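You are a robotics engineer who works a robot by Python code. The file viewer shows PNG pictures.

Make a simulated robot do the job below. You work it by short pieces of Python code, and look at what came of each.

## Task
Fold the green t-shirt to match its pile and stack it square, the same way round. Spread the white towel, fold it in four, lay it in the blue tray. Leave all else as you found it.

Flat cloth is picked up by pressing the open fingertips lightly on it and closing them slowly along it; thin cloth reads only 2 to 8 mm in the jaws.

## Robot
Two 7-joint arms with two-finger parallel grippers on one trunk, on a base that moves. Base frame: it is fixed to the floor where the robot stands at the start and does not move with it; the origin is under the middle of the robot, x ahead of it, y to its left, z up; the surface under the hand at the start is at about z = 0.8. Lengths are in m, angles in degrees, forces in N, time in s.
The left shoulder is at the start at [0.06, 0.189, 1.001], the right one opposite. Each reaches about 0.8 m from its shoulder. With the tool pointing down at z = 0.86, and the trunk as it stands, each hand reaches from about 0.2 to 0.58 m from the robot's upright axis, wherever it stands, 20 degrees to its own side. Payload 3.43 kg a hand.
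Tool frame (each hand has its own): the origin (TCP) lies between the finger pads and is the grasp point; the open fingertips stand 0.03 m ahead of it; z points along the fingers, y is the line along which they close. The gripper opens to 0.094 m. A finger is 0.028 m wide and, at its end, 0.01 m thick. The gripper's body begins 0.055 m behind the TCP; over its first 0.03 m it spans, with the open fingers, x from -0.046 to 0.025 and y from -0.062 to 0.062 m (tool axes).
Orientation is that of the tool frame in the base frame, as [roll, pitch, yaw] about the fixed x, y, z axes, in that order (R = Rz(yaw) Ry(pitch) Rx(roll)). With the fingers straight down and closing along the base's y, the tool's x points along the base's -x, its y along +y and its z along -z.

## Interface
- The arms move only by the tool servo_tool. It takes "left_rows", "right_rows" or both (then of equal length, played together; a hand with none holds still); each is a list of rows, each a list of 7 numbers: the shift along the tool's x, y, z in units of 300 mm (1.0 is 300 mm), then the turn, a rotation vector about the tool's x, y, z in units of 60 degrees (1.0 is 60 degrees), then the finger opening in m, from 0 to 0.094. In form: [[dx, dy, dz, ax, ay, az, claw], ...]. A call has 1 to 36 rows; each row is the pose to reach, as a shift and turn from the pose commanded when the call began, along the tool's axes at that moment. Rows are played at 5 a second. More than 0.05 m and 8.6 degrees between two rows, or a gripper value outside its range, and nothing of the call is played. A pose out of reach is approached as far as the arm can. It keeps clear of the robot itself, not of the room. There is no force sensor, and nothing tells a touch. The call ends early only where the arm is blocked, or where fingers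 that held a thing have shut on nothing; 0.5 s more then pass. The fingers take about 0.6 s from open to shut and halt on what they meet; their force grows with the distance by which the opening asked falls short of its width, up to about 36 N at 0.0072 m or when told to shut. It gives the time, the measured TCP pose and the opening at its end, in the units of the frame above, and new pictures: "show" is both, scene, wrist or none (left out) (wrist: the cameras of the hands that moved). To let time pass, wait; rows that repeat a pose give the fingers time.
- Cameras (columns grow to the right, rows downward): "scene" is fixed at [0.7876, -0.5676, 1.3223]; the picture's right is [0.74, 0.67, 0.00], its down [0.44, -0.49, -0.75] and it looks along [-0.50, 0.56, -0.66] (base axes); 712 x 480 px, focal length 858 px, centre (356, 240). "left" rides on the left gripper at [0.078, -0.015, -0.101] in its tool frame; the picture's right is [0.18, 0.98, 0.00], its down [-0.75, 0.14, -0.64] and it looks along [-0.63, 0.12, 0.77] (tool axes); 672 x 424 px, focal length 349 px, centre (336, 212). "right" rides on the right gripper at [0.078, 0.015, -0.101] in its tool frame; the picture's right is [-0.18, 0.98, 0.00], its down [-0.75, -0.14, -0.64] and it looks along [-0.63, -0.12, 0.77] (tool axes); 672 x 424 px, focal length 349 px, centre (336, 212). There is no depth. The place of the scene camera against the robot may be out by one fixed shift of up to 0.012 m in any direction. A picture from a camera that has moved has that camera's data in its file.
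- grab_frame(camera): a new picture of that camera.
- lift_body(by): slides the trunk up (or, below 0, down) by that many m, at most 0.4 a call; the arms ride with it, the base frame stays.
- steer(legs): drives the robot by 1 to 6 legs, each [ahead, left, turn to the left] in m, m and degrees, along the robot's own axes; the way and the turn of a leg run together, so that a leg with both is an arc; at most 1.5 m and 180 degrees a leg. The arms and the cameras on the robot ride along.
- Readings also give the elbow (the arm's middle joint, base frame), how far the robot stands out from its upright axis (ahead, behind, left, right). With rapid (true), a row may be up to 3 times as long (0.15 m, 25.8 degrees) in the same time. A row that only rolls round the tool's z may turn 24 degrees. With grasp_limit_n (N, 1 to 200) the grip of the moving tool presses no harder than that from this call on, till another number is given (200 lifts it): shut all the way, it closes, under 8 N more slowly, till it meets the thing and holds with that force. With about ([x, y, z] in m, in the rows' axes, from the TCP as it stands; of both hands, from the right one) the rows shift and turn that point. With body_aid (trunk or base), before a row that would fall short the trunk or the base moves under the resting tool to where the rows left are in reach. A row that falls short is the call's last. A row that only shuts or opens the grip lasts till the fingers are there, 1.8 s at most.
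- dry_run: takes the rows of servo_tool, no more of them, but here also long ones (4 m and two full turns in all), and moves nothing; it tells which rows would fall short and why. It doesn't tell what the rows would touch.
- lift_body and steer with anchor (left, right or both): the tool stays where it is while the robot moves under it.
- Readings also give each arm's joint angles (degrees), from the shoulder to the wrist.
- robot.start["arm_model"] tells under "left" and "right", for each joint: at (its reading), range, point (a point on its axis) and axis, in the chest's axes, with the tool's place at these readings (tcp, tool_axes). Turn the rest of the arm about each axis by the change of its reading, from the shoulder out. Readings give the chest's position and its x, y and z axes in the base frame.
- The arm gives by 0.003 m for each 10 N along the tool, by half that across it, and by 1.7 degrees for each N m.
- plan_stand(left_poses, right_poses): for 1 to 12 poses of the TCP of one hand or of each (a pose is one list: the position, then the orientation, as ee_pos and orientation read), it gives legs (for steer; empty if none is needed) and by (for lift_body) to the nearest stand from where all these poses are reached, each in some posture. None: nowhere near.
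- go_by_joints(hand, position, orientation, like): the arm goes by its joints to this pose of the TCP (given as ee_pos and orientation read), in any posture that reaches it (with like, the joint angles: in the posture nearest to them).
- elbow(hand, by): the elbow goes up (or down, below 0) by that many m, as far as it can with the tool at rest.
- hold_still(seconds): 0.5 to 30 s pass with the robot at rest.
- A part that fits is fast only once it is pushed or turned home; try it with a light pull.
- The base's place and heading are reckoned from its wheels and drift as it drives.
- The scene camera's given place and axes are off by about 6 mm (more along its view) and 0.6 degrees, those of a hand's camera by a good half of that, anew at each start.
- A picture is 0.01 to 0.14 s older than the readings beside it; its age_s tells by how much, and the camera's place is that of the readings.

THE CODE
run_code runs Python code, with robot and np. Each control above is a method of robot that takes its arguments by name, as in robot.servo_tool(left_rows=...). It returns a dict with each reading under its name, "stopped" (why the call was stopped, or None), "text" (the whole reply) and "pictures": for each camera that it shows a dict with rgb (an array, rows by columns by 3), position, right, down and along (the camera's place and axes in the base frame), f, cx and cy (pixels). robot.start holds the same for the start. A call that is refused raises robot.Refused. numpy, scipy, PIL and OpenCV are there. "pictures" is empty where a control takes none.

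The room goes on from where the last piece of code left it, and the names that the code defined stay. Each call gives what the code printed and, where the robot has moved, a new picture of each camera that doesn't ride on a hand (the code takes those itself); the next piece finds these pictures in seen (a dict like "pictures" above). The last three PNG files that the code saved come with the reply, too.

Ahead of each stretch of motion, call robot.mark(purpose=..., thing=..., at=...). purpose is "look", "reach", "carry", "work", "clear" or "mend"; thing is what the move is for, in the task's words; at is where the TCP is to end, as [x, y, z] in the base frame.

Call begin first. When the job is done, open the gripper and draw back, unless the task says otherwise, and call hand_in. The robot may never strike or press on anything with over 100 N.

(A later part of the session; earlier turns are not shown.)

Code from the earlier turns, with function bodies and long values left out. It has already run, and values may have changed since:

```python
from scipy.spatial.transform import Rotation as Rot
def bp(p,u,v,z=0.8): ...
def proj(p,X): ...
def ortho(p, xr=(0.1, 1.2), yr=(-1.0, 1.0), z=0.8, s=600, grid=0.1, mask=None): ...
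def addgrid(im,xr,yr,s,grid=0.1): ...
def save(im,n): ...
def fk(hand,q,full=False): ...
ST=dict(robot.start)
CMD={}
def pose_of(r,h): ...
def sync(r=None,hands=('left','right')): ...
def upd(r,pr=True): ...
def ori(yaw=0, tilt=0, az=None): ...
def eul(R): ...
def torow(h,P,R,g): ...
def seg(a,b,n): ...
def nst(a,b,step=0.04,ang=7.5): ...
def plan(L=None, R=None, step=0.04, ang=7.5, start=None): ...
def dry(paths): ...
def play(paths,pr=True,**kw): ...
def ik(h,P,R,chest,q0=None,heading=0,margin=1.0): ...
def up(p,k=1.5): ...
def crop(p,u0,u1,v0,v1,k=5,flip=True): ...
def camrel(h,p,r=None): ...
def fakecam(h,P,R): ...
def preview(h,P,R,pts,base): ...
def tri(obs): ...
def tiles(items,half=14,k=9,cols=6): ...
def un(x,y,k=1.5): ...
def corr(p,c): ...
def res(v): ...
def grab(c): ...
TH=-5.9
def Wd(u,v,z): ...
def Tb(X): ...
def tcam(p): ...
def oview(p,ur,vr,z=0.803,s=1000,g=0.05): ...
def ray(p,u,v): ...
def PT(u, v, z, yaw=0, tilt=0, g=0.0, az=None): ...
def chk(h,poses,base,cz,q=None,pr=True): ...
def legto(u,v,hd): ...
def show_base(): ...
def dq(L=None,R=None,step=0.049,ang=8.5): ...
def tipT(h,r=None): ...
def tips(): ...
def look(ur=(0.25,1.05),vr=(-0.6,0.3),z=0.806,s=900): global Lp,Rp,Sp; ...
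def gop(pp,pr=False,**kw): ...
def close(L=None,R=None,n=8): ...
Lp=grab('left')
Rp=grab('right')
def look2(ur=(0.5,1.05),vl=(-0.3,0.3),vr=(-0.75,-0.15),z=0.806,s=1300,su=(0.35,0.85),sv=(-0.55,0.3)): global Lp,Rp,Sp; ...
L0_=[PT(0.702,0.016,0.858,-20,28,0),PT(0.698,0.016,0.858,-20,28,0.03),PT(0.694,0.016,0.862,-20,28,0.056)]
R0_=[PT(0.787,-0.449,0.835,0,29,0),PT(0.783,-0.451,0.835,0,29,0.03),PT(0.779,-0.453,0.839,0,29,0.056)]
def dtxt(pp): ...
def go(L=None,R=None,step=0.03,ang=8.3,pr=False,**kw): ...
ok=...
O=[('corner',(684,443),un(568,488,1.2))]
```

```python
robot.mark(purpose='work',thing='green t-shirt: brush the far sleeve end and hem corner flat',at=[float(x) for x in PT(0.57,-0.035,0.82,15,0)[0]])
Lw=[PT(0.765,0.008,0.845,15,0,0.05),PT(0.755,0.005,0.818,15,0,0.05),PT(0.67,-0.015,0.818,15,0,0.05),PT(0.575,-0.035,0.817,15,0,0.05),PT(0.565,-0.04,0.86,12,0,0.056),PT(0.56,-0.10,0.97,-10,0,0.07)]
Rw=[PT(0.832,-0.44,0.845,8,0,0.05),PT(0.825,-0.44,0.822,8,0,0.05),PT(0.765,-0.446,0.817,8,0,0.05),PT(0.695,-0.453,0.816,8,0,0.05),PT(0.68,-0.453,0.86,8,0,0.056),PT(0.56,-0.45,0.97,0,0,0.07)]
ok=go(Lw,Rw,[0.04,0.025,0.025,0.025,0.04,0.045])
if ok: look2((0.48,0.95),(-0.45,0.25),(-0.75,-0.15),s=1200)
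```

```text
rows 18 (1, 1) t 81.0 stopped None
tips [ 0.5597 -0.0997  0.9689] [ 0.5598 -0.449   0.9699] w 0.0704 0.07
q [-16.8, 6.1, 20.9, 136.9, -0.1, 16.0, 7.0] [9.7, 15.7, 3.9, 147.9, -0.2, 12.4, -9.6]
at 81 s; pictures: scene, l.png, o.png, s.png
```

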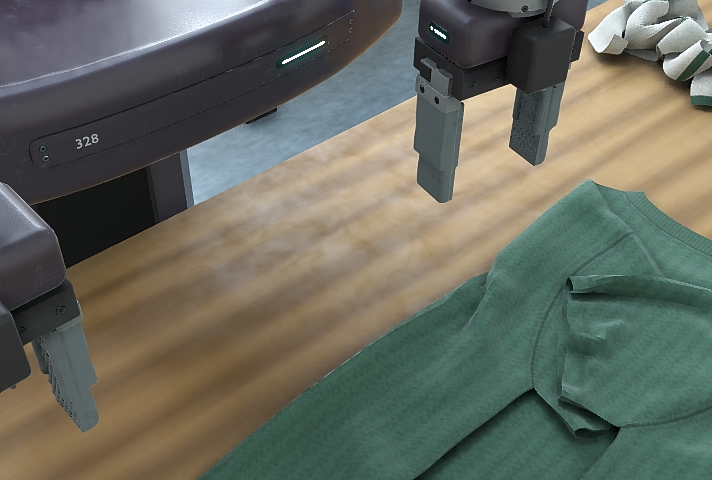

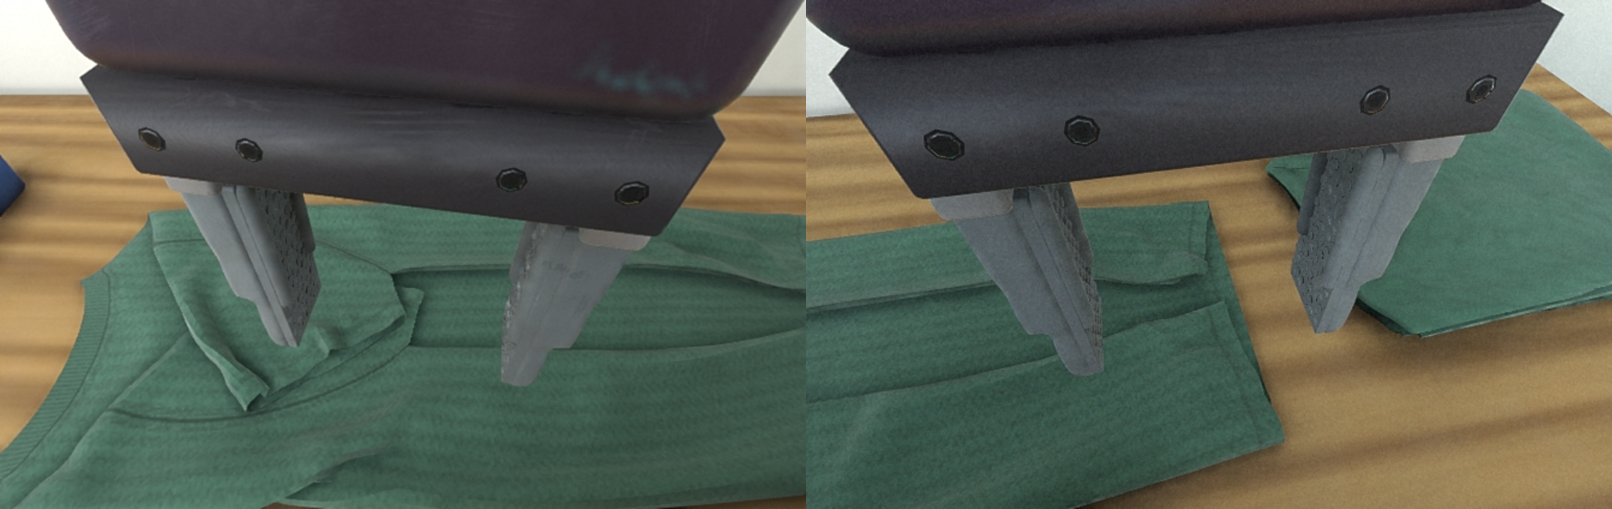

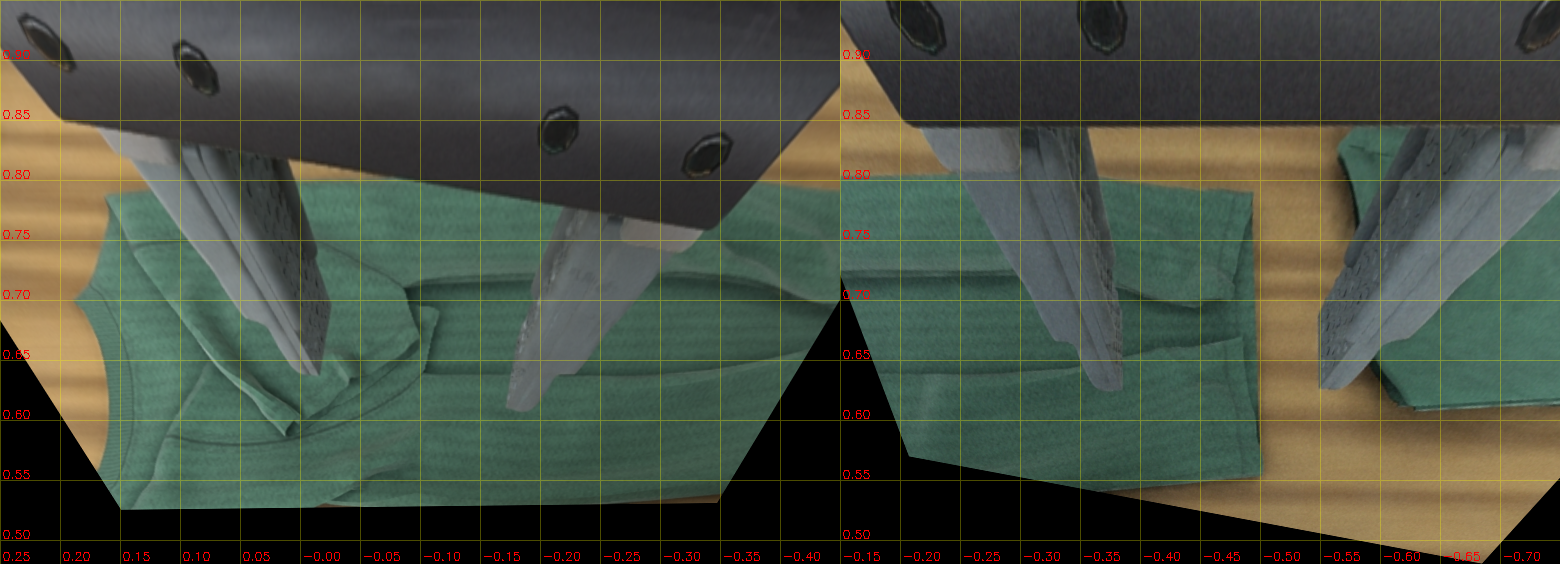

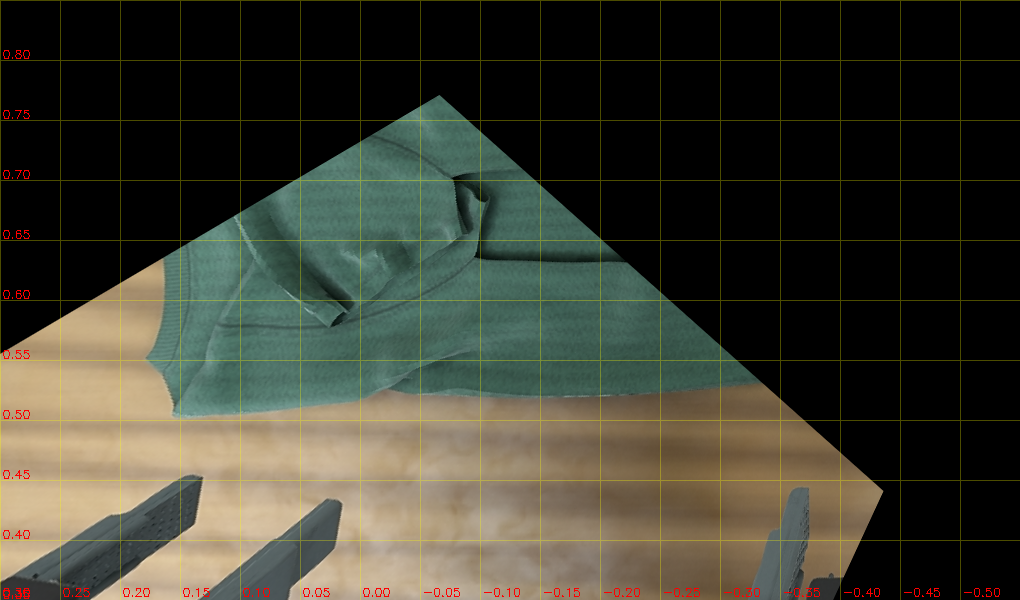

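```python
def curbase():
    x,y,h=ST['robot x, y, heading'];b=Tb([x,y,0]);return (b[0],b[1],h-TH,ST['chest position'][2])
def emu(w,b):
    c=curbase()
    Rr=Rot.from_euler('z',c[2]-b[2],degrees=True).as_matrix()
    return [(Wd(c[0],c[1],c[3])+Rr@(P-Wd(b[0],b[1],b[3])),Rr@R,g) for P,R,g in w]
def dlong(L,R,step=0.06,ang=14):
    pp=plan(L=L,R=R,step=step,ang=ang)
    # way point -> row index
    cur=dict(CMD);idx=[];n=0
    for i in range(len(L)):
        n+=max(nst(cur['left'],L[i],step,ang),nst(cur['right'],R[i],step,ang));cur={'left':L[i],'right':R[i]};idx.append(n)
    t=dtxt(pp)
    import re
    t=re.sub(r'; with body_aid[^)]*','',t)
    return idx,t
def pair(uc,v,z,half,g=0.05,tv=0,tn=0,tf=0,yaw=2.3):
    # right hand far (camera away from the robot), left hand near; tv: fingers lean toward +v
    d=np.array([np.cos(np.radians(yaw)),np.sin(np.radians(yaw))])*half
    return PT(uc-d[0],v-d[1],z,yaw,tv,g,90+yaw),PT(uc+d[0],v+d[1],z,yaw+180,tv,g,90+yaw)
print(curbase())
for b in [(0.25,-0.45,0,1.27),(0.25,-0.40,0,1.27),(0.25,-0.35,0,1.27),(0.25,-0.45,20,1.27)]:
    pre=(PT(0.58,b[1]+0.12,0.97,0,0,.05),PT(0.70,b[1]-0.15,0.97,90,0,.05))
    W=[pre,pair(0.672,-0.455,0.88,0.083),pair(0.672,-0.455,0.803,0.083),pair(0.667,-0.33,0.95,0.083),pair(0.664,-0.25,1.02,0.083),pair(0.66,-0.19,1.05,0.083)]
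    print(b,dlong(emu([w[0] for w in W],b),emu([w[1] for w in W],b)))
```

```text
(np.float64(0.28117561239214145), np.float64(-0.22167147988837954), 0.10000000000000053, 1.1709)
(0.25, -0.45, 0, 1.27) ([7, 14, 16, 20, 22, 24], 'right hand would fall short: row 14, 15, 16, 17, 18, 19, 20, 21, 22, 23, 24 (row 14: joint 7 at its end (1 is at the shoulder); short by 0.002 m and 28.0 degrees; no clear posture reaches the last pose from here; it does with the base 0.0 m ahead and 0.2 to the left)')
(0.25, -0.4, 0, 1.27) ([7, 14, 16, 20, 22, 24], 'right hand would fall short: row 14, 15, 16, 17, 18, 19, 20, 21, 22, 23, 24 (row 14: joint 7 at its end (1 is at the shoulder); short by 0.002 m and 20.0 degrees; no clear posture reaches the last pose from here; it does with the base 0.071 m ahead and 0.071 to the left; it does with the tool turned by [10.0, -11.0, 0.0] degrees about the base axes)')
(0.25, -0.35, 0, 1.27) ([7, 14, 16, 20, 22, 24], 'right hand would fall short: row 14, 15, 16, 17, 18, 19, 20, 21, 22, 23, 24 (row 14: joint 7 at its end (1 is at the shoulder); short by 0.003 m and 12.0 degrees; the last pose is in reach with the trunk moved by 0.1 m)')
(0.25, -0.45, 20, 1.27) ([6, 13, 15, 19, 21, 23], 'right hand would fall short: row 22, 23 (row 22: joint 6 at its end (1 is at the shoulder); short by 0.006 m and 0.0 degrees; the last pose is in reach with the trunk moved by 0.15 m)')
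at 81 s; pictures: scene
```

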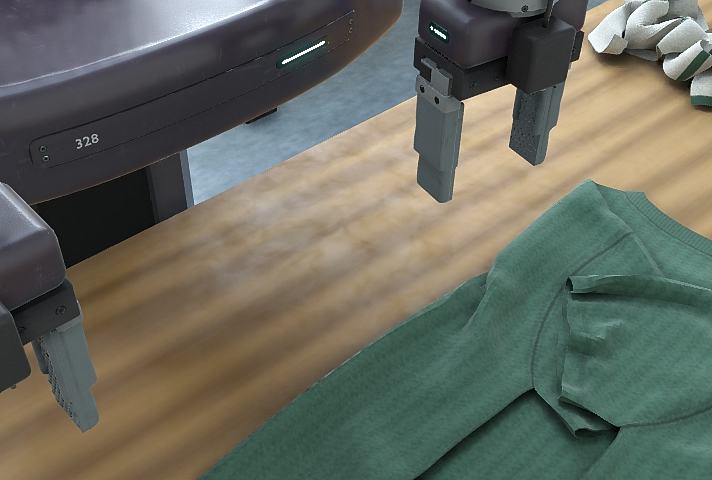

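```python
def torows(h,path):
    out=[];prev=np.zeros(3)
    for x in path:
        r=torow(h,*x); w=np.array(r[3:6]); n=np.linalg.norm(w)
        if n>1e-6:
            c=[w,w-w/n*6.0]; w=min(c,key=lambda a:np.linalg.norm(a-prev))
        prev=w; r[3:6]=[float(a) for a in w]; out.append(r)
    return out
def dtxt(pp):
    n=len(next(iter(pp.values())))
    idx=list(range(n)) if n<=36 else sorted(set(np.linspace(0,n-1,36).round().astype(int)))
    rows={h:torows(h,p) for h,p in pp.items()}
    return robot.dry_run(**{h+'_rows':[r[i] for i in idx] for h,r in rows.items()})['text']
def play(paths,pr=True,**kw):
    N=len(next(iter(paths.values()))); r=None
    for i in range(0,N,36):
        k={h+'_rows':torows(h,p[i:i+36]) for h,p in paths.items()}
        r=robot.servo_tool(**k,**kw); upd(r,pr)
        for h,p in paths.items():
            x=p[i:i+36][-1]; CMD[h]=(np.array(x[0],float),x[1],x[2])
        if r['stopped']:
            print(r['text']); sync(r,tuple(paths)); return r
        for h in paths:
            e=np.linalg.norm(np.array(r[h+'_ee_pos'])-CMD[h][0])
            if e>0.012: print('!! off',h,e); print(r['text'])
    return r
for b in [(0.26,-0.40,0,1.33),(0.26,-0.35,0,1.33),(0.26,-0.40,15,1.33),(0.26,-0.35,15,1.33),(0.26,-0.38,25,1.33)]:
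    pre=(PT(0.58,b[1]+0.12,0.97,0,0,.05),PT(0.72,b[1]-0.2,0.97,90,0,.05))
    W=[pre,pair(0.672,-0.455,0.88,0.083),pair(0.672,-0.455,0.803,0.083),pair(0.667,-0.33,0.95,0.083),pair(0.664,-0.25,1.02,0.083),pair(0.66,-0.19,1.05,0.083),pair(0.66,-0.13,0.85,0.083)]
    print(b,dlong(emu([w[0] for w in W],b),emu([w[1] for w in W],b)))
```

```text
(0.26, -0.4, 0, 1.33) ([7, 14, 16, 20, 22, 24, 28], 'right hand would fall short: row 23, 24, 25, 26, 27, 28 (row 23: joint 6 at its end (1 is at the shoulder); short by 0.016 m and 0.0 degrees; no clear posture reaches the last pose from here; it does with the base 0.0 m ahead and 0.2 to the left and the trunk moved by -0.15)')
(0.26, -0.35, 0, 1.33) ([7, 14, 16, 20, 22, 24, 28], 'right hand would fall short: row 26, 27, 28 (row 26: joint 6 at its end (1 is at the shoulder); short by 0.044 m and 0.0 degrees; no clear posture reaches the last pose from here; it does with the base 0.0 m ahead and 0.1 to the left and the trunk moved by -0.15)')
(0.26, -0.4, 15, 1.33) ([6, 13, 15, 19, 21, 23, 27], 'right hand would fall short: row 26, 27 (row 26: joint 6 at its end (1 is at the shoulder); short by 0.035 m and 0.0 degrees; no clear posture reaches the last pose from here; it does with the base 0.071 m ahead and 0.071 to the left; it does with the tool turned by [13.0, -27.0, 0.0] degrees about the base axes)')
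(0.26, -0.35, 15, 1.33) ([6, 13, 15, 19, 21, 23, 27], 'right hand would fall short: row 27 (row 27: joint 6 at its end (1 is at the shoulder); short by 0.005 m and 0.0 degrees; the last pose is in reach with the trunk moved by -0.15 m)')
(0.26, -0.38, 25, 1.33) ([5, 12, 14, 18, 20, 22, 26], 'every row is in reach')
at 81 s; pictures: scene
```

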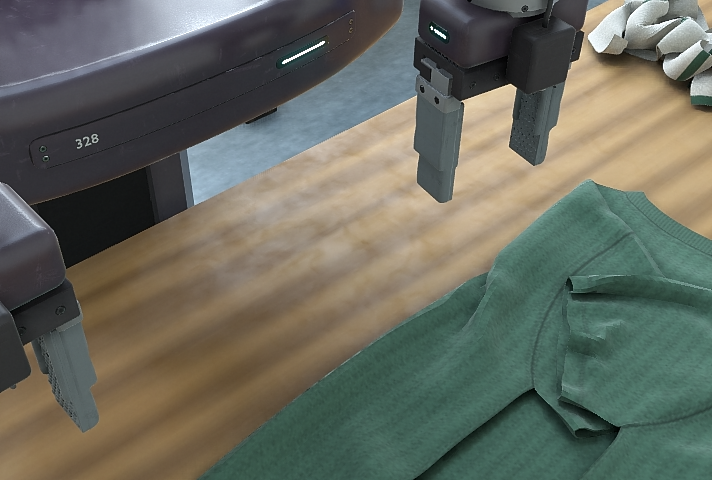

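```python
import re
def short(t):
    return re.sub(r'\(1 is at the shoulder\)|would fall short|; no clear[^)]*|; the last pose[^)]*|; another[^)]*','',t).replace('\n',' | ')
for b in [(0.28,-0.22,0,1.30),(0.28,-0.22,10,1.30),(0.27,-0.22,20,1.30),(0.27,-0.17,20,1.30),(0.27,-0.17,10,1.30),(0.28,-0.12,0,1.28),(0.26,-0.2,30,1.3),(0.27,-0.27,20,1.30)]:
    pre=(PT(0.58,b[1]+0.02,0.97,0,0,.05),PT(0.72,b[1]-0.26,0.97,90,0,.05))
    W=[pre,pair(0.672,-0.455,0.88,0.083),pair(0.672,-0.455,0.803,0.083),pair(0.667,-0.33,0.95,0.083),pair(0.66,-0.17,1.05,0.083),pair(0.65,-0.02,0.96,0.083),pair(0.645,0.09,0.85,0.083)]
    i,t=dlong(emu([w[0] for w in W],b),emu([w[1] for w in W],b));print(b,i,short(t))
```

```text
(0.28, -0.22, 0, 1.3) [7, 14, 16, 20, 24, 27, 30] left hand : row 18 (row 18: the arm would meet the other arm; short by 0.038 m and 0.0 degrees) | right hand : row 14, 15, 16, 17, 18, 28, 29, 30 (row 14: the arm would meet the other arm; short by 0.016 m and 15.0 degrees)
(0.28, -0.22, 10, 1.3) [6, 13, 15, 19, 23, 26, 29] left hand : row 15, 17 (row 15: the arm would meet the robot's body; short by 0.039 m and 0.0 degrees) | right hand : row 13, 14, 15, 16, 17, 28, 29 (row 13: joint 7 at its end ; short by 0.014 m and 14.0 degrees)
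(0.27, -0.22, 20, 1.3) [6, 13, 15, 19, 23, 26, 29] left hand : row 13, 14, 15, 16 (row 13: the arm would meet the other arm; short by 0.018 m and 0.0 degrees) | right hand : row 13, 14, 15, 16, 17, 29 (row 13: joint 7 at its end ; short by 0.012 m and 12.0 degrees)
(0.27, -0.17, 20, 1.3) [6, 13, 15, 19, 23, 26, 29] left hand : row 12, 13, 14, 15, 16 (row 12: the arm would meet the other arm; short by 0.029 m and 0.0 degrees) | right hand : row 12, 13, 14, 15, 16, 17, 18, 19 (row 12: joint 7 at its end ; short by 0.006 m and 6.0 degrees)
(0.27, -0.17, 10, 1.3) [6, 13, 15, 19, 23, 26, 29] left hand : row 13, 14, 15, 16, 17 (row 13: joint 6 at its end ; short by 0.012 m and 0.0 degrees) | right hand : row 12, 13, 14, 15, 16, 17, 18, 19, 29 (row 12: joint 7 at its end ; short by 0.007 m and 7.0 degrees)
(0.28, -0.12, 0, 1.28) [7, 14, 16, 20, 24, 27, 30] left hand : row 14, 15, 16, 17, 18 (row 14: joint 6 at its end ; short by 0.023 m and 0.0 degrees) | right hand : row 13, 14, 15, 16, 17, 18, 19, 20, 21, 30 (row 13: joint 7 at its end ; short by 0.013 m and 11.0 degrees)
(0.26, -0.2, 30, 1.3) [5, 12, 14, 18, 22, 25, 28] left hand : row 10, 11, 12, 13, 14, 15 (row 10: the arm would meet the other arm; short by 0.038 m and 0.0 degrees) | right hand : row 11, 12, 13, 14, 17, 18 (row 11: joint 7 at its end ; short by 0.007 m and 7.0 degrees)
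(0.27, -0.27, 20, 1.3) [6, 13, 15, 19, 23, 26, 29] left hand : row 15, 17 (row 15: the arm would meet the robot's body; short by 0.038 m and 0.0 degrees) | right hand : row 13, 14, 28, 29 (row 13: joint 7 at its end ; short by 0.006 m and 4.0 degrees)
at 81 s; pictures: scene
```

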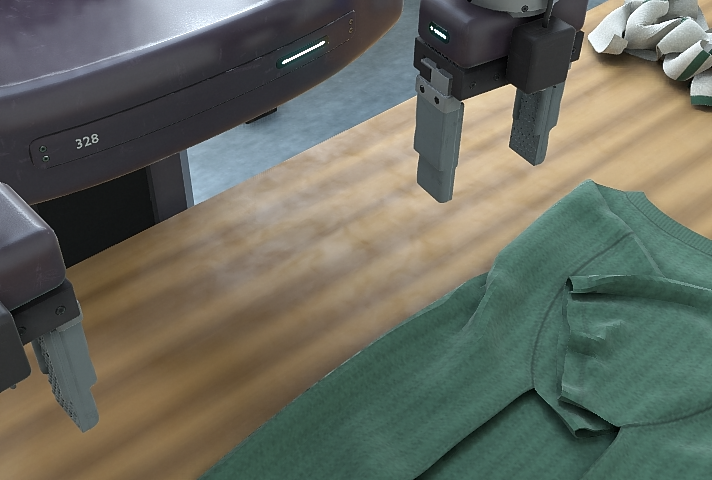

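```python
for u0,v1,hd,cz in [(0.245,-0.35,18,1.27),(0.245,-0.37,18,1.24),(0.25,-0.37,12,1.25)]:
    b1=(u0,v1,hd,cz);b2=(u0-0.01,v1+0.28,hd,cz)
    pre=(PT(0.58,b1[1]+0.10,0.97,0,0,.05),PT(0.72,b1[1]-0.2,0.97,90,0,.05))
    W1=[pre,pair(0.672,-0.455,0.88,0.083),pair(0.672,-0.455,0.803,0.083),pair(0.667,-0.33,0.96,0.083)]
    W2=[pair(0.65,0.03,0.89,0.083,tv=-10),pair(0.645,0.085,0.84,0.083,tv=-15),pair(0.64,0.18,0.82,0.083),pair(0.643,0.12,0.80,0.09),pair(0.643,0.05,0.95,0.09)]
    i,t=dlong(emu([w[0] for w in W1],b1)+emu([w[0] for w in W2],b2),emu([w[1] for w in W1],b1)+emu([w[1] for w in W2],b2));print(b1,i,short(t))
```

```text
(0.245, -0.35, 18, 1.27) [6, 13, 15, 19, 21, 23, 25, 27, 30] right hand : row 23, 24, 25 (row 23: joint 6 at its end ; short by 0.003 m and 0.0 degrees)
(0.245, -0.37, 18, 1.24) [6, 13, 15, 19, 21, 23, 25, 27, 30] right hand : row 23, 24, 25 (row 23: joint 6 at its end ; short by 0.02 m and 1.0 degrees)
(0.25, -0.37, 12, 1.25) [6, 13, 15, 19, 21, 23, 25, 27, 30] right hand : row 23, 24, 25, 26, 27 (row 23: joint 6 at its end ; short by 0.039 m and 3.0 degrees)
at 81 s; pictures: scene
```

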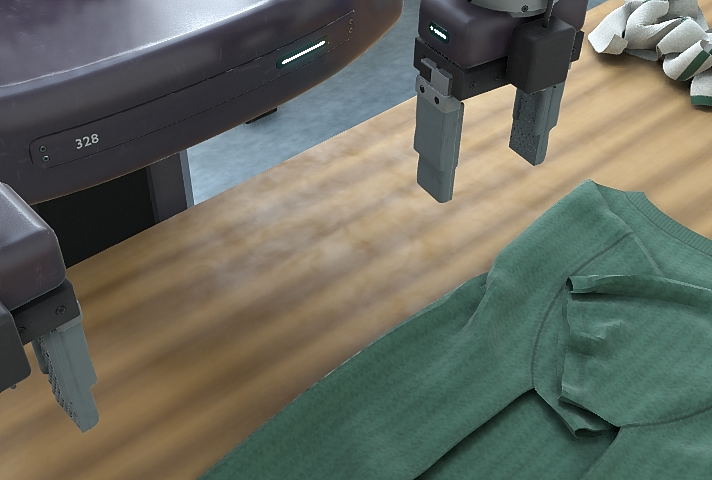

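```python
fc=fakecam('right',[0.4024,-0.4936,0.8926],Rot.from_euler('xyz',[-175.3,-1.7,104.0],degrees=True).as_matrix())
print('bin foot',Tb(bp(fc,*un(1545-806,378,1.2),0)),'lid',Tb(bp(fc,*un(1540-806,240,1.2),0.3)),Tb(bp(fc,*un(1540-806,240,1.2),0.4)),'cab',Tb(bp(fc,*un(1590-806,400,1.2),0)))
b1=(0.25,-0.335,20,1.26);b2=(0.24,-0.035,20,1.26)
pre=(PT(0.50,-0.20,0.97,10,0,.05),PT(0.68,-0.47,0.97,90,0,.05))
W1=[pre,pair(0.672,-0.455,0.88,0.083),pair(0.672,-0.455,0.803,0.083),pair(0.667,-0.33,0.96,0.083)]
W2=[pair(0.65,0.03,0.89,0.083,tv=-5),pair(0.645,0.085,0.84,0.083,tv=-10),pair(0.64,0.18,0.82,0.083),pair(0.643,0.12,0.80,0.09),pair(0.643,0.05,0.95,0.09)]
i,t=dlong(emu([w[0] for w in W1],b1)+emu([w[0] for w in W2],b2),emu([w[1] for w in W1],b1)+emu([w[1] for w in W2],b2));print(b1,i,short(t))
if 'every' in t:
    robot.mark(purpose='reach',thing='green t-shirt: hem',at=[float(x) for x in pair(0.672,-0.455,0.803,0.083)[1][0]])
    r=upd(robot.steer(legs=[legto(*b1[:3])]),False);print(r['stopped']);show_base()
    r=upd(robot.lift_body(by=0.09),False); sync(); tips()
    Rmid=grab('right')
    a=pair(0.672,-0.453,0.84,0.083,0.052)
    ok=go([PT(0.53,-0.27,0.98,10,0,0.06),a[0]],[PT(0.70,-0.47,0.98,105,0,0.06),a[1]],0.045)
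    if ok: look2((0.48,0.9),(-0.65,-0.25),(-0.65,-0.25),z=0.807,s=1700,su=None)
```

```text
bin foot [-0.4519 -0.9711  0.    ] lid [-0.2986 -1.1667  0.3   ] [-0.1912 -1.0521  0.4   ] cab [-0.5532 -0.9309  0.    ]
(0.25, -0.335, 20, 1.26) [6, 13, 15, 19, 21, 23, 25, 27, 30] every row is in reach
None
base in table axes [ 0.251 -0.337  0.   ] 20.3
tips [ 0.4693 -0.1258  1.0583] [ 0.5906 -0.4538  1.059 ] w 0.0704 0.07
rows 21 (1, 1) t 90.2 stopped None
tips [ 0.5882 -0.4566  0.8407] [ 0.7553 -0.4499  0.8401] w 0.0524 0.052
q [-62.6, 60.6, 35.1, 51.6, 0.3, 32.7, 44.5] [13.3, 66.1, 5.9, 98.8, -3.3, 9.1, -171.9]
at 90 s; pictures: scene, l.png, o.png
```

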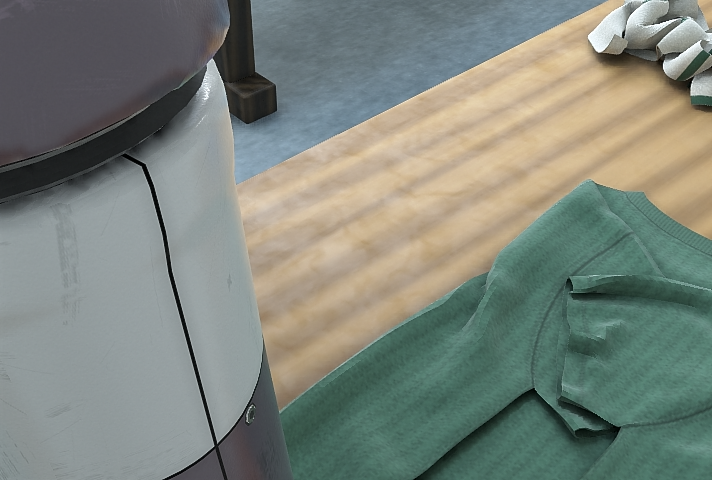

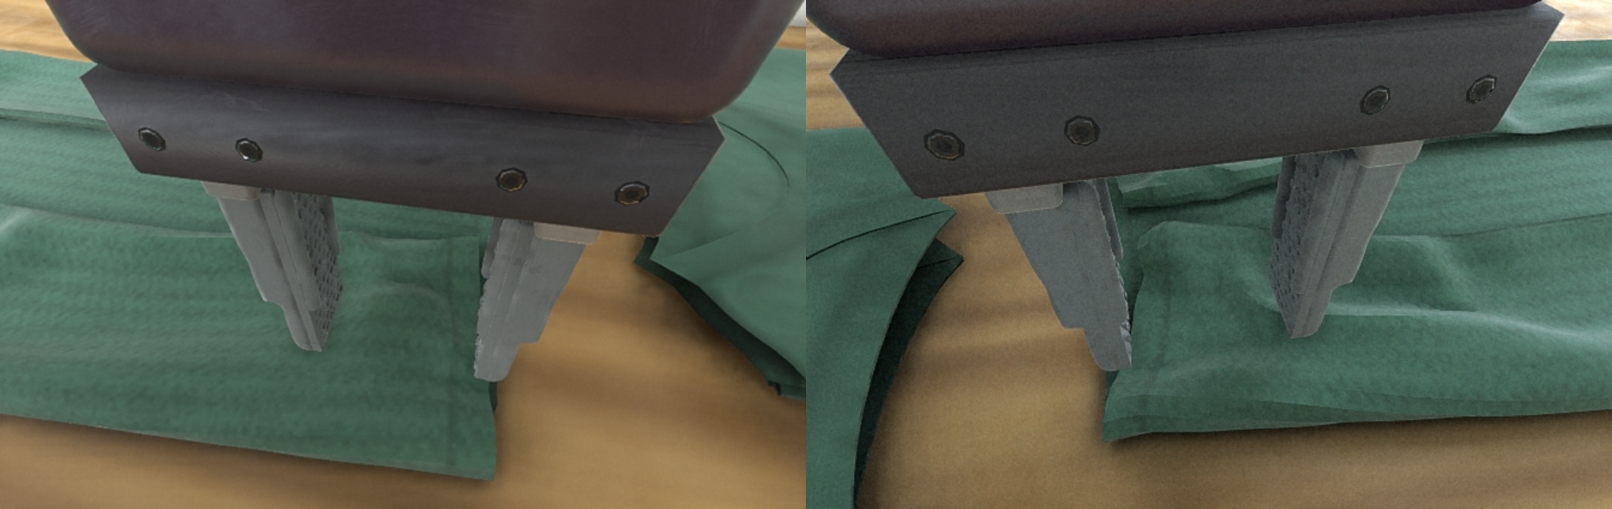

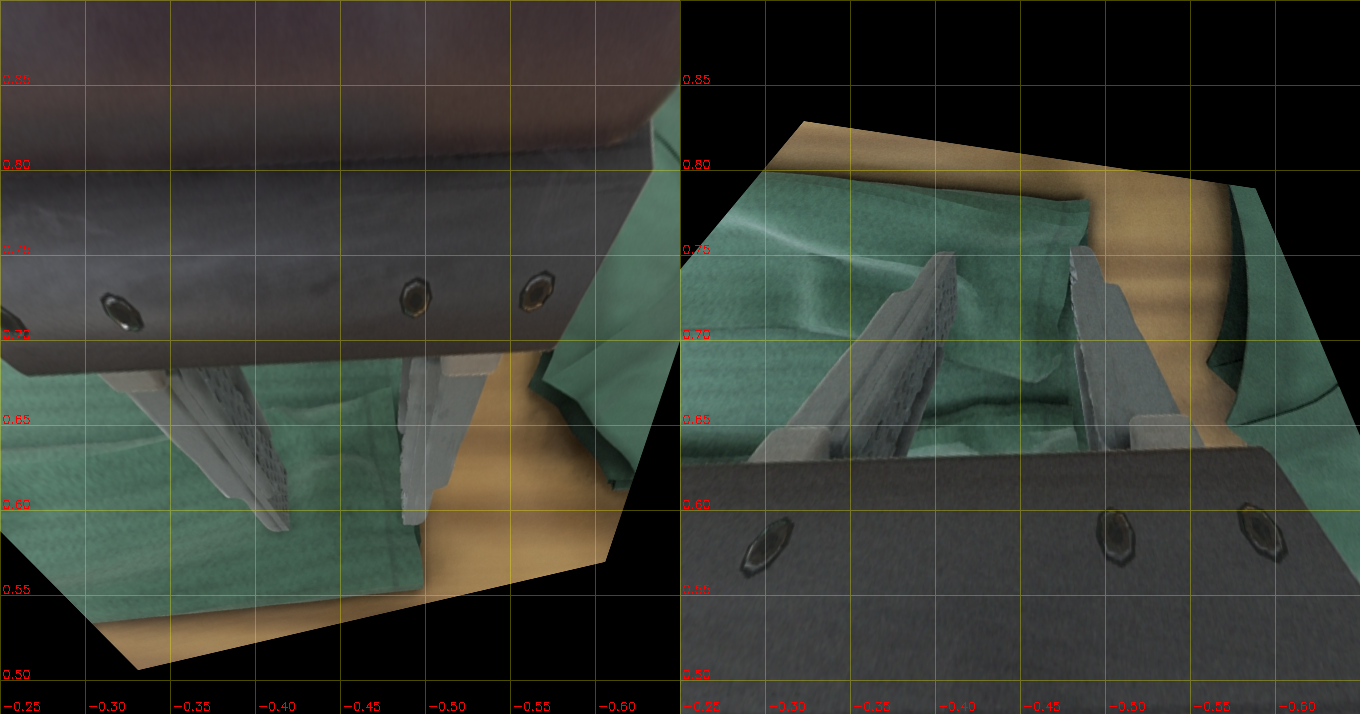

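```python
def two(vl,vr,z,g,ul=0.589,ur=0.752,dzr=0.0014,tv=0,yaw=2.3):
    return PT(ul,vl,z,yaw,tv,g,90+yaw),PT(ur,vr,z+dzr,yaw+180,tv,g,90+yaw)
def go2(W,step=0.03,**kw): return go([w[0] for w in W],[w[1] for w in W],step,**kw)
go2([two(-0.455,-0.446,0.812,0.052),two(-0.455,-0.446,0.8025,0.052)],[0.02,0.005])
dl=tipT('left')[2]-0.8025;dr=tipT('right')[2]-0.8039;print(dl,dr)
if dl>0.0012 and dr>0.0012:
    robot.mark(purpose='work',thing='green t-shirt: fold the hem onto the collar',at=[float(x) for x in pair(0.645,0.085,0.84,0.083)[1][0]])
    close(*two(-0.435,-0.426,0.8025,0.0))
    go2([two(-0.41,-0.402,0.85,0.0,0.588,0.751)],0.02)
Lp=grab('left');Rp=grab('right')
save(np.hstack([up(Lp,1.2),up(Rp,1.2)]),'l.png')
```

```text
rows 4 (1, 1) t 91.3 stopped None
tips [ 0.5891 -0.4554  0.8059] [ 0.7524 -0.4464  0.8061] w 0.0524 0.052
q [-62.3, 68.0, 33.2, 46.9, 0.4, 31.8, 44.2] [12.7, 71.6, 6.8, 94.1, -4.3, 7.3, -170.3]
0.0033850370690281517 0.0022269636714682406
tips [ 0.5891 -0.437   0.8062] [ 0.7527 -0.4274  0.8068] w 0.008 0.0086
rows 3 (1, 1) t 94.9 stopped None
tips [ 0.5872 -0.4102  0.8518] [ 0.7507 -0.4011  0.8511] w 0.008 0.0084
q [-58.4, 52.5, 40.4, 59.7, -0.4, 27.4, 40.5] [6.0, 64.0, 6.6, 98.7, -3.3, 10.4, -164.7]
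at 95 s; pictures: scene, l.png
```

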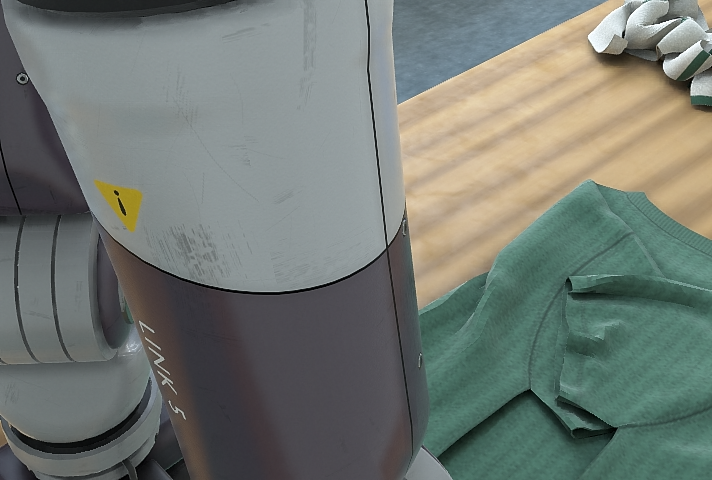

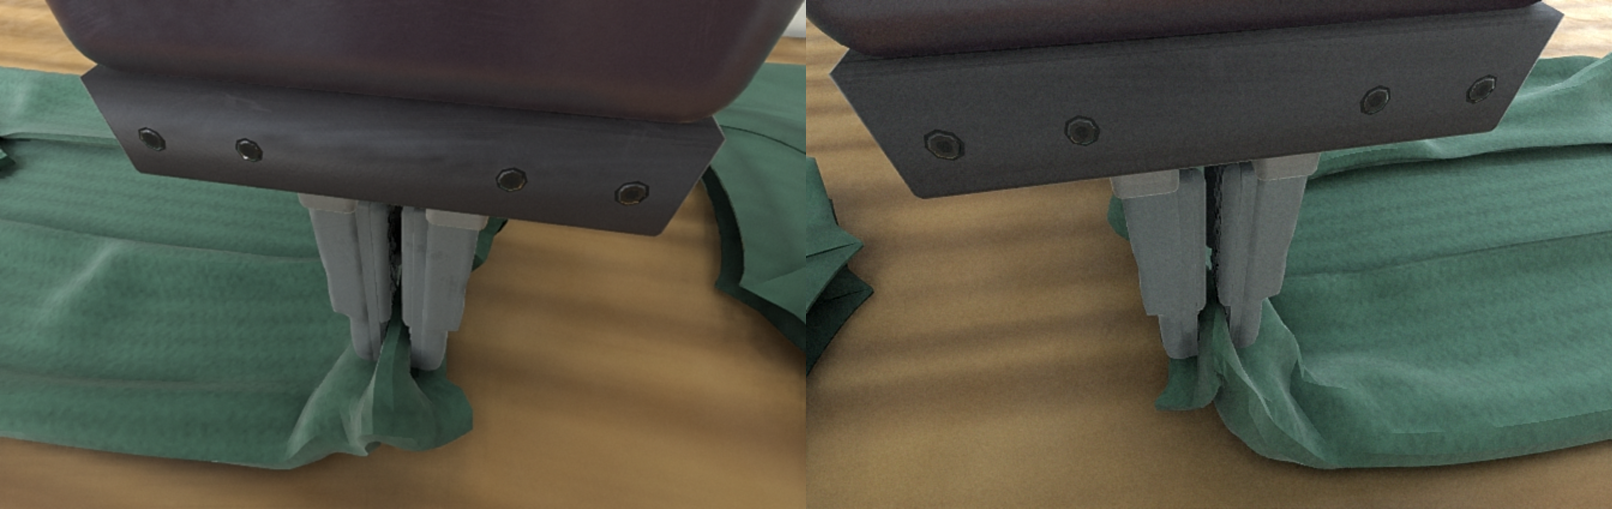

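```python
ok=go2([two(-0.385,-0.378,0.90,0.0,0.586,0.75),two(-0.345,-0.338,0.948,0.0,0.584,0.748)],0.03)
if ok:
    c=curbase()
    r=upd(robot.steer(legs=[legto(c[0]-0.013,c[1]+0.30,c[2])]),False);print(r['stopped'],r['time']);show_base();sync();tips()
    look2((0.45,0.95),(-0.35,0.3),(-0.35,0.3),z=0.81,s=1100)
```

```text
rows 5 (1, 1) t 96.6 stopped None
tips [ 0.5834 -0.3453  0.9488] [ 0.7477 -0.3365  0.9479] w 0.008 0.0084
q [-51.4, 29.2, 44.7, 77.9, -0.4, 28.2, 33.6] [-2.9, 50.9, 3.4, 103.7, -1.4, 21.9, -157.7]
None 99.2
base in table axes [ 0.233 -0.039  0.   ] 20.1
tips [ 0.571  -0.0443  0.949 ] [ 0.7346 -0.0356  0.9486] w 0.008 0.0084
at 99 s; pictures: scene, l.png, o.png, s.png
```

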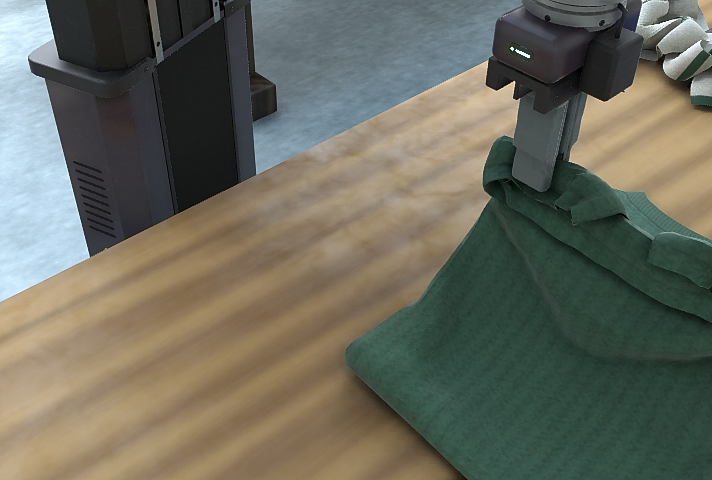

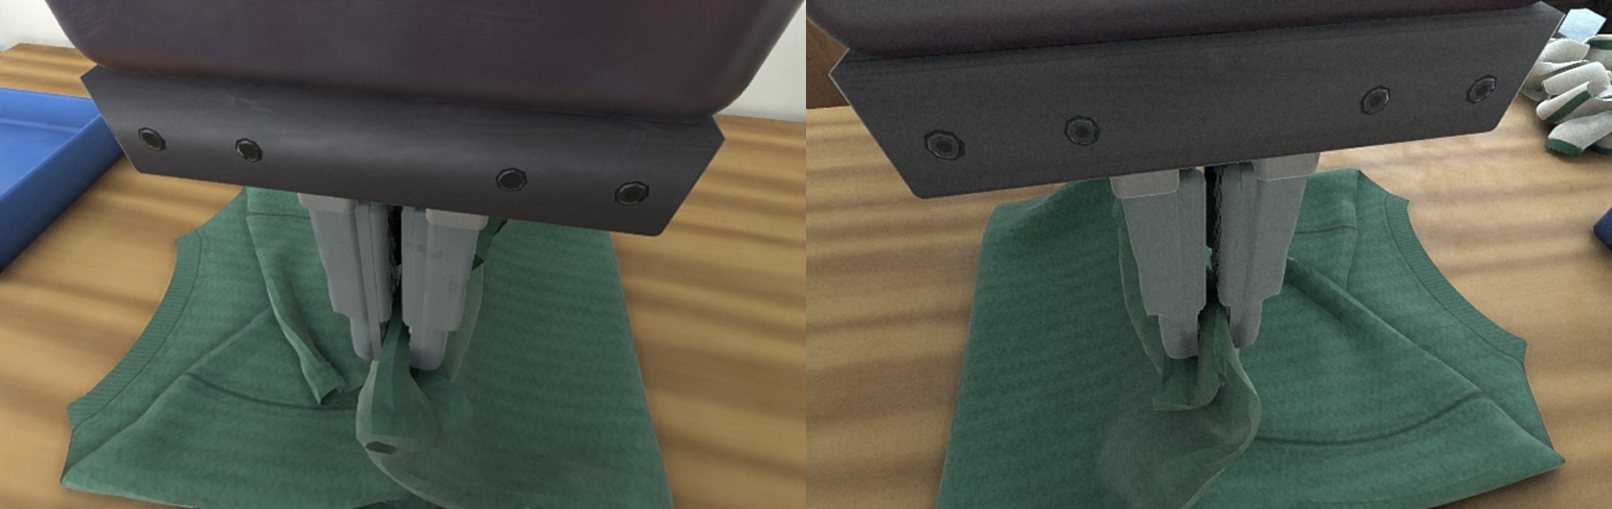

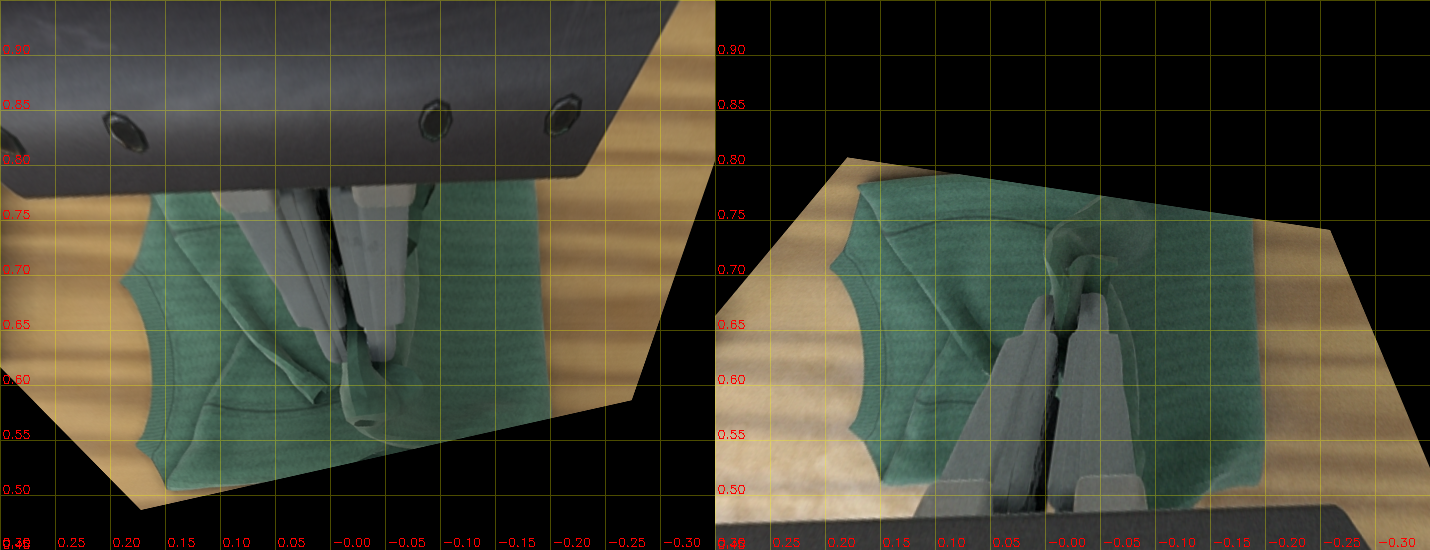

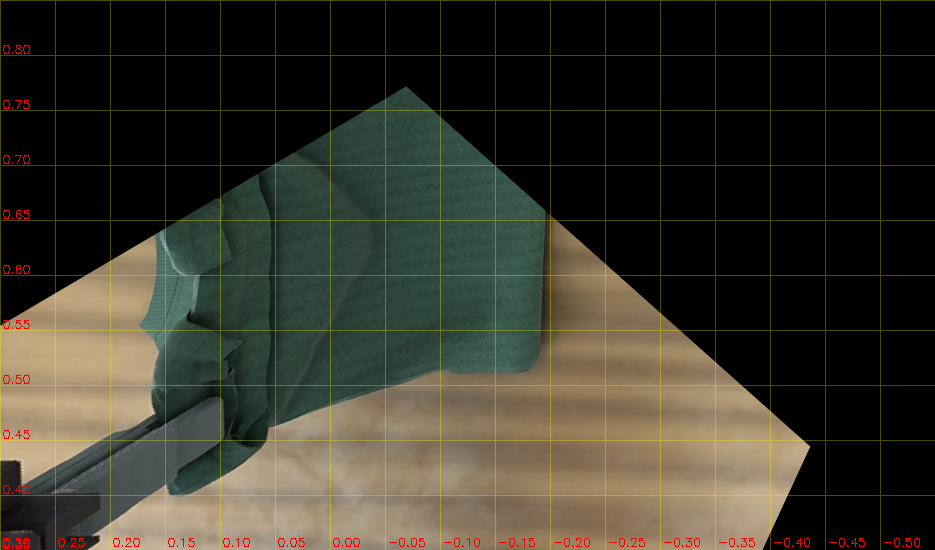

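```python
ok=go2([two(0.012,0.021,0.905,0.0,0.566,0.73,tv=-5,yaw=3),two(0.066,0.076,0.85,0.0,0.562,0.726,tv=-10,yaw=3.5)],0.025)
if ok: look2((0.45,0.95),(-0.35,0.3),(-0.35,0.3),z=0.81,s=1100)
```

```text
rows 7 (1, 1) t 101.8 stopped None
tips [0.5616 0.0652 0.8496] [0.7265 0.0745 0.8514] w 0.008 0.0082
q [-29.7, 29.4, 70.5, 64.8, 37.9, 15.8, -23.8] [-20.0, 75.1, 0.3, 75.7, -13.6, 35.5, -131.5]
at 102 s; pictures: scene, l.png, o.png, s.png
```

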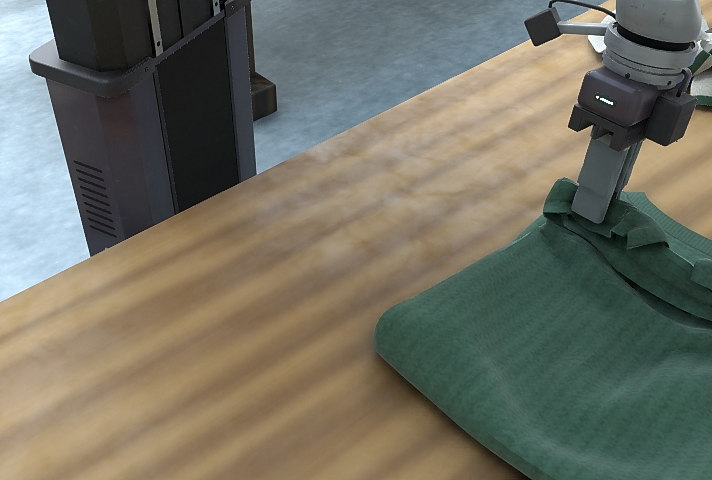

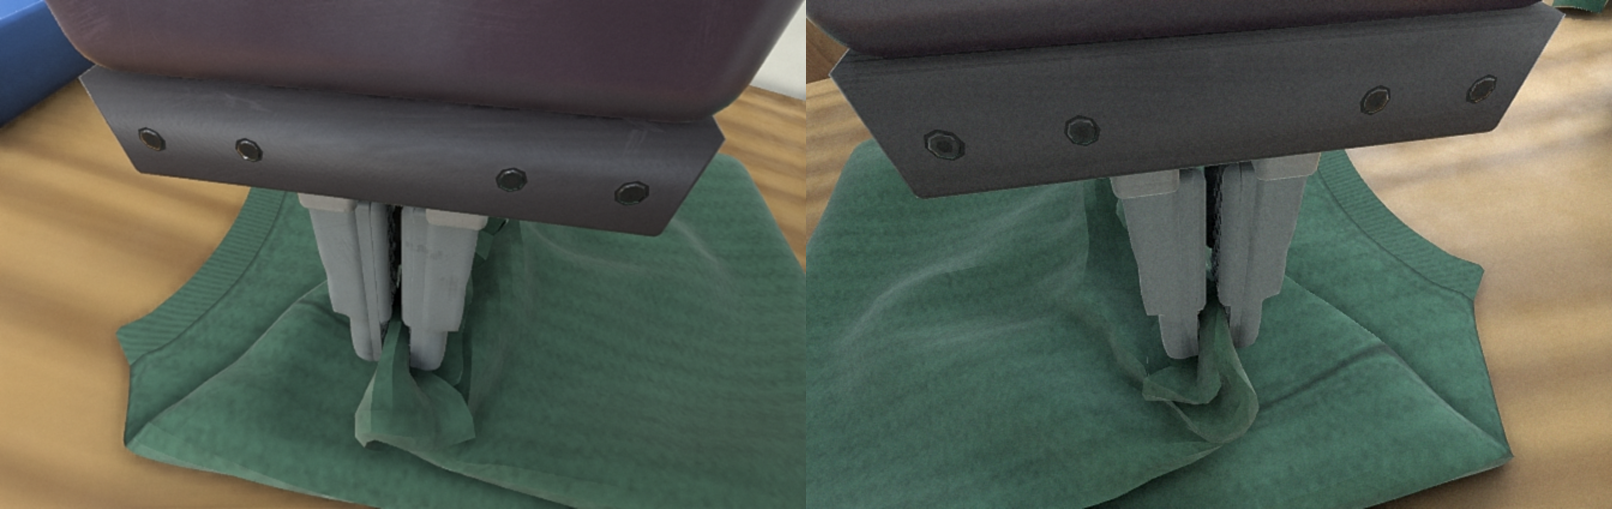

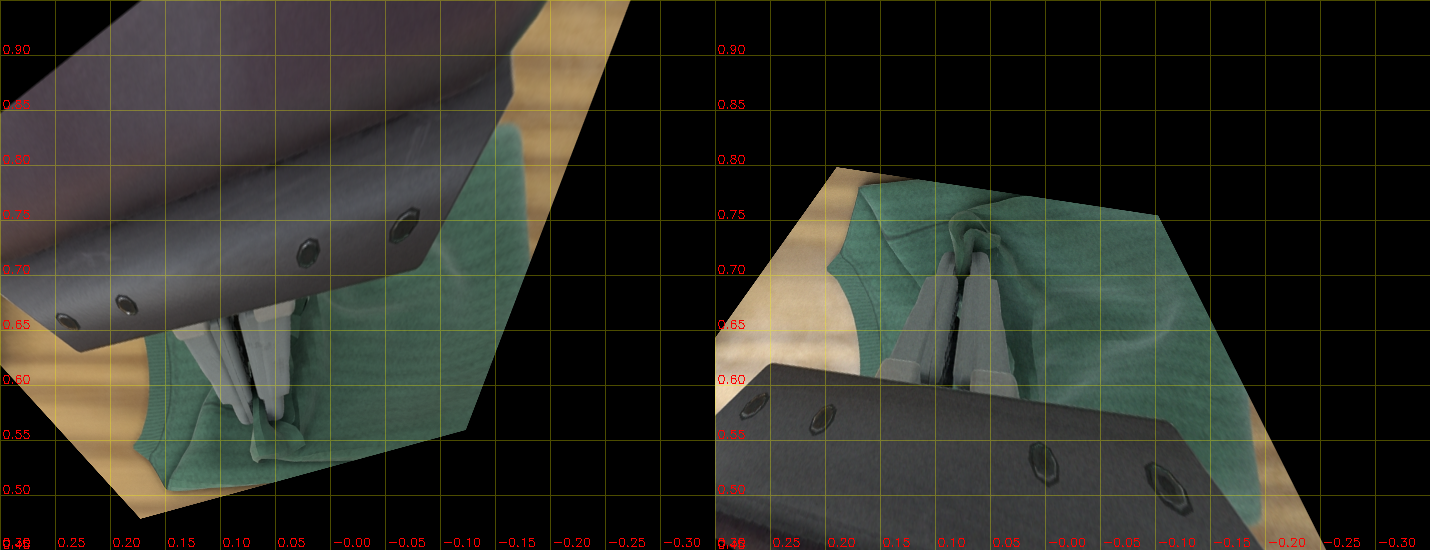

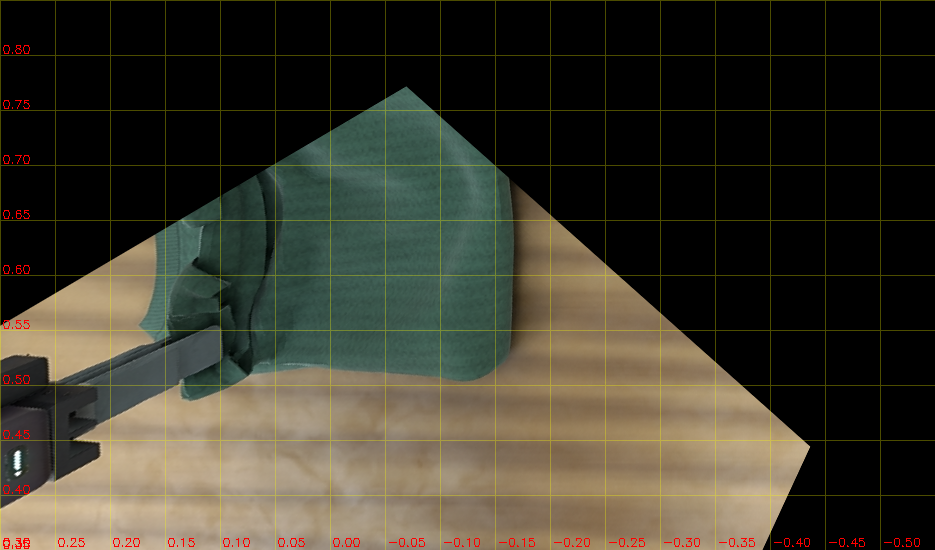

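```python
ok=go2([two(0.076,0.087,0.842,0.0,0.561,0.725,tv=-10,yaw=3.5),two(0.076,0.087,0.844,0.035,0.561,0.725,tv=-8,yaw=3.5),two(0.07,0.08,0.858,0.07,0.563,0.723,tv=-3,yaw=3.5),two(0.058,0.068,0.872,0.094,0.563,0.723,tv=0,yaw=3.5)],0.02)
if ok: look2((0.45,0.85),(-0.15,0.25),(-0.15,0.25),z=0.82,s=1700)
```

```text
rows 4 (1, 1) t 107.6 stopped None
tips [0.5633 0.0571 0.8718] [0.7235 0.067  0.8733] w 0.094 0.094
q [-37.4, 38.2, 45.5, 84.4, 0.3, 11.8, 20.3] [-15.5, 66.2, 3.6, 86.7, -0.5, 23.1, -147.2]
at 108 s; pictures: scene, l.png, o.png, s.png
```

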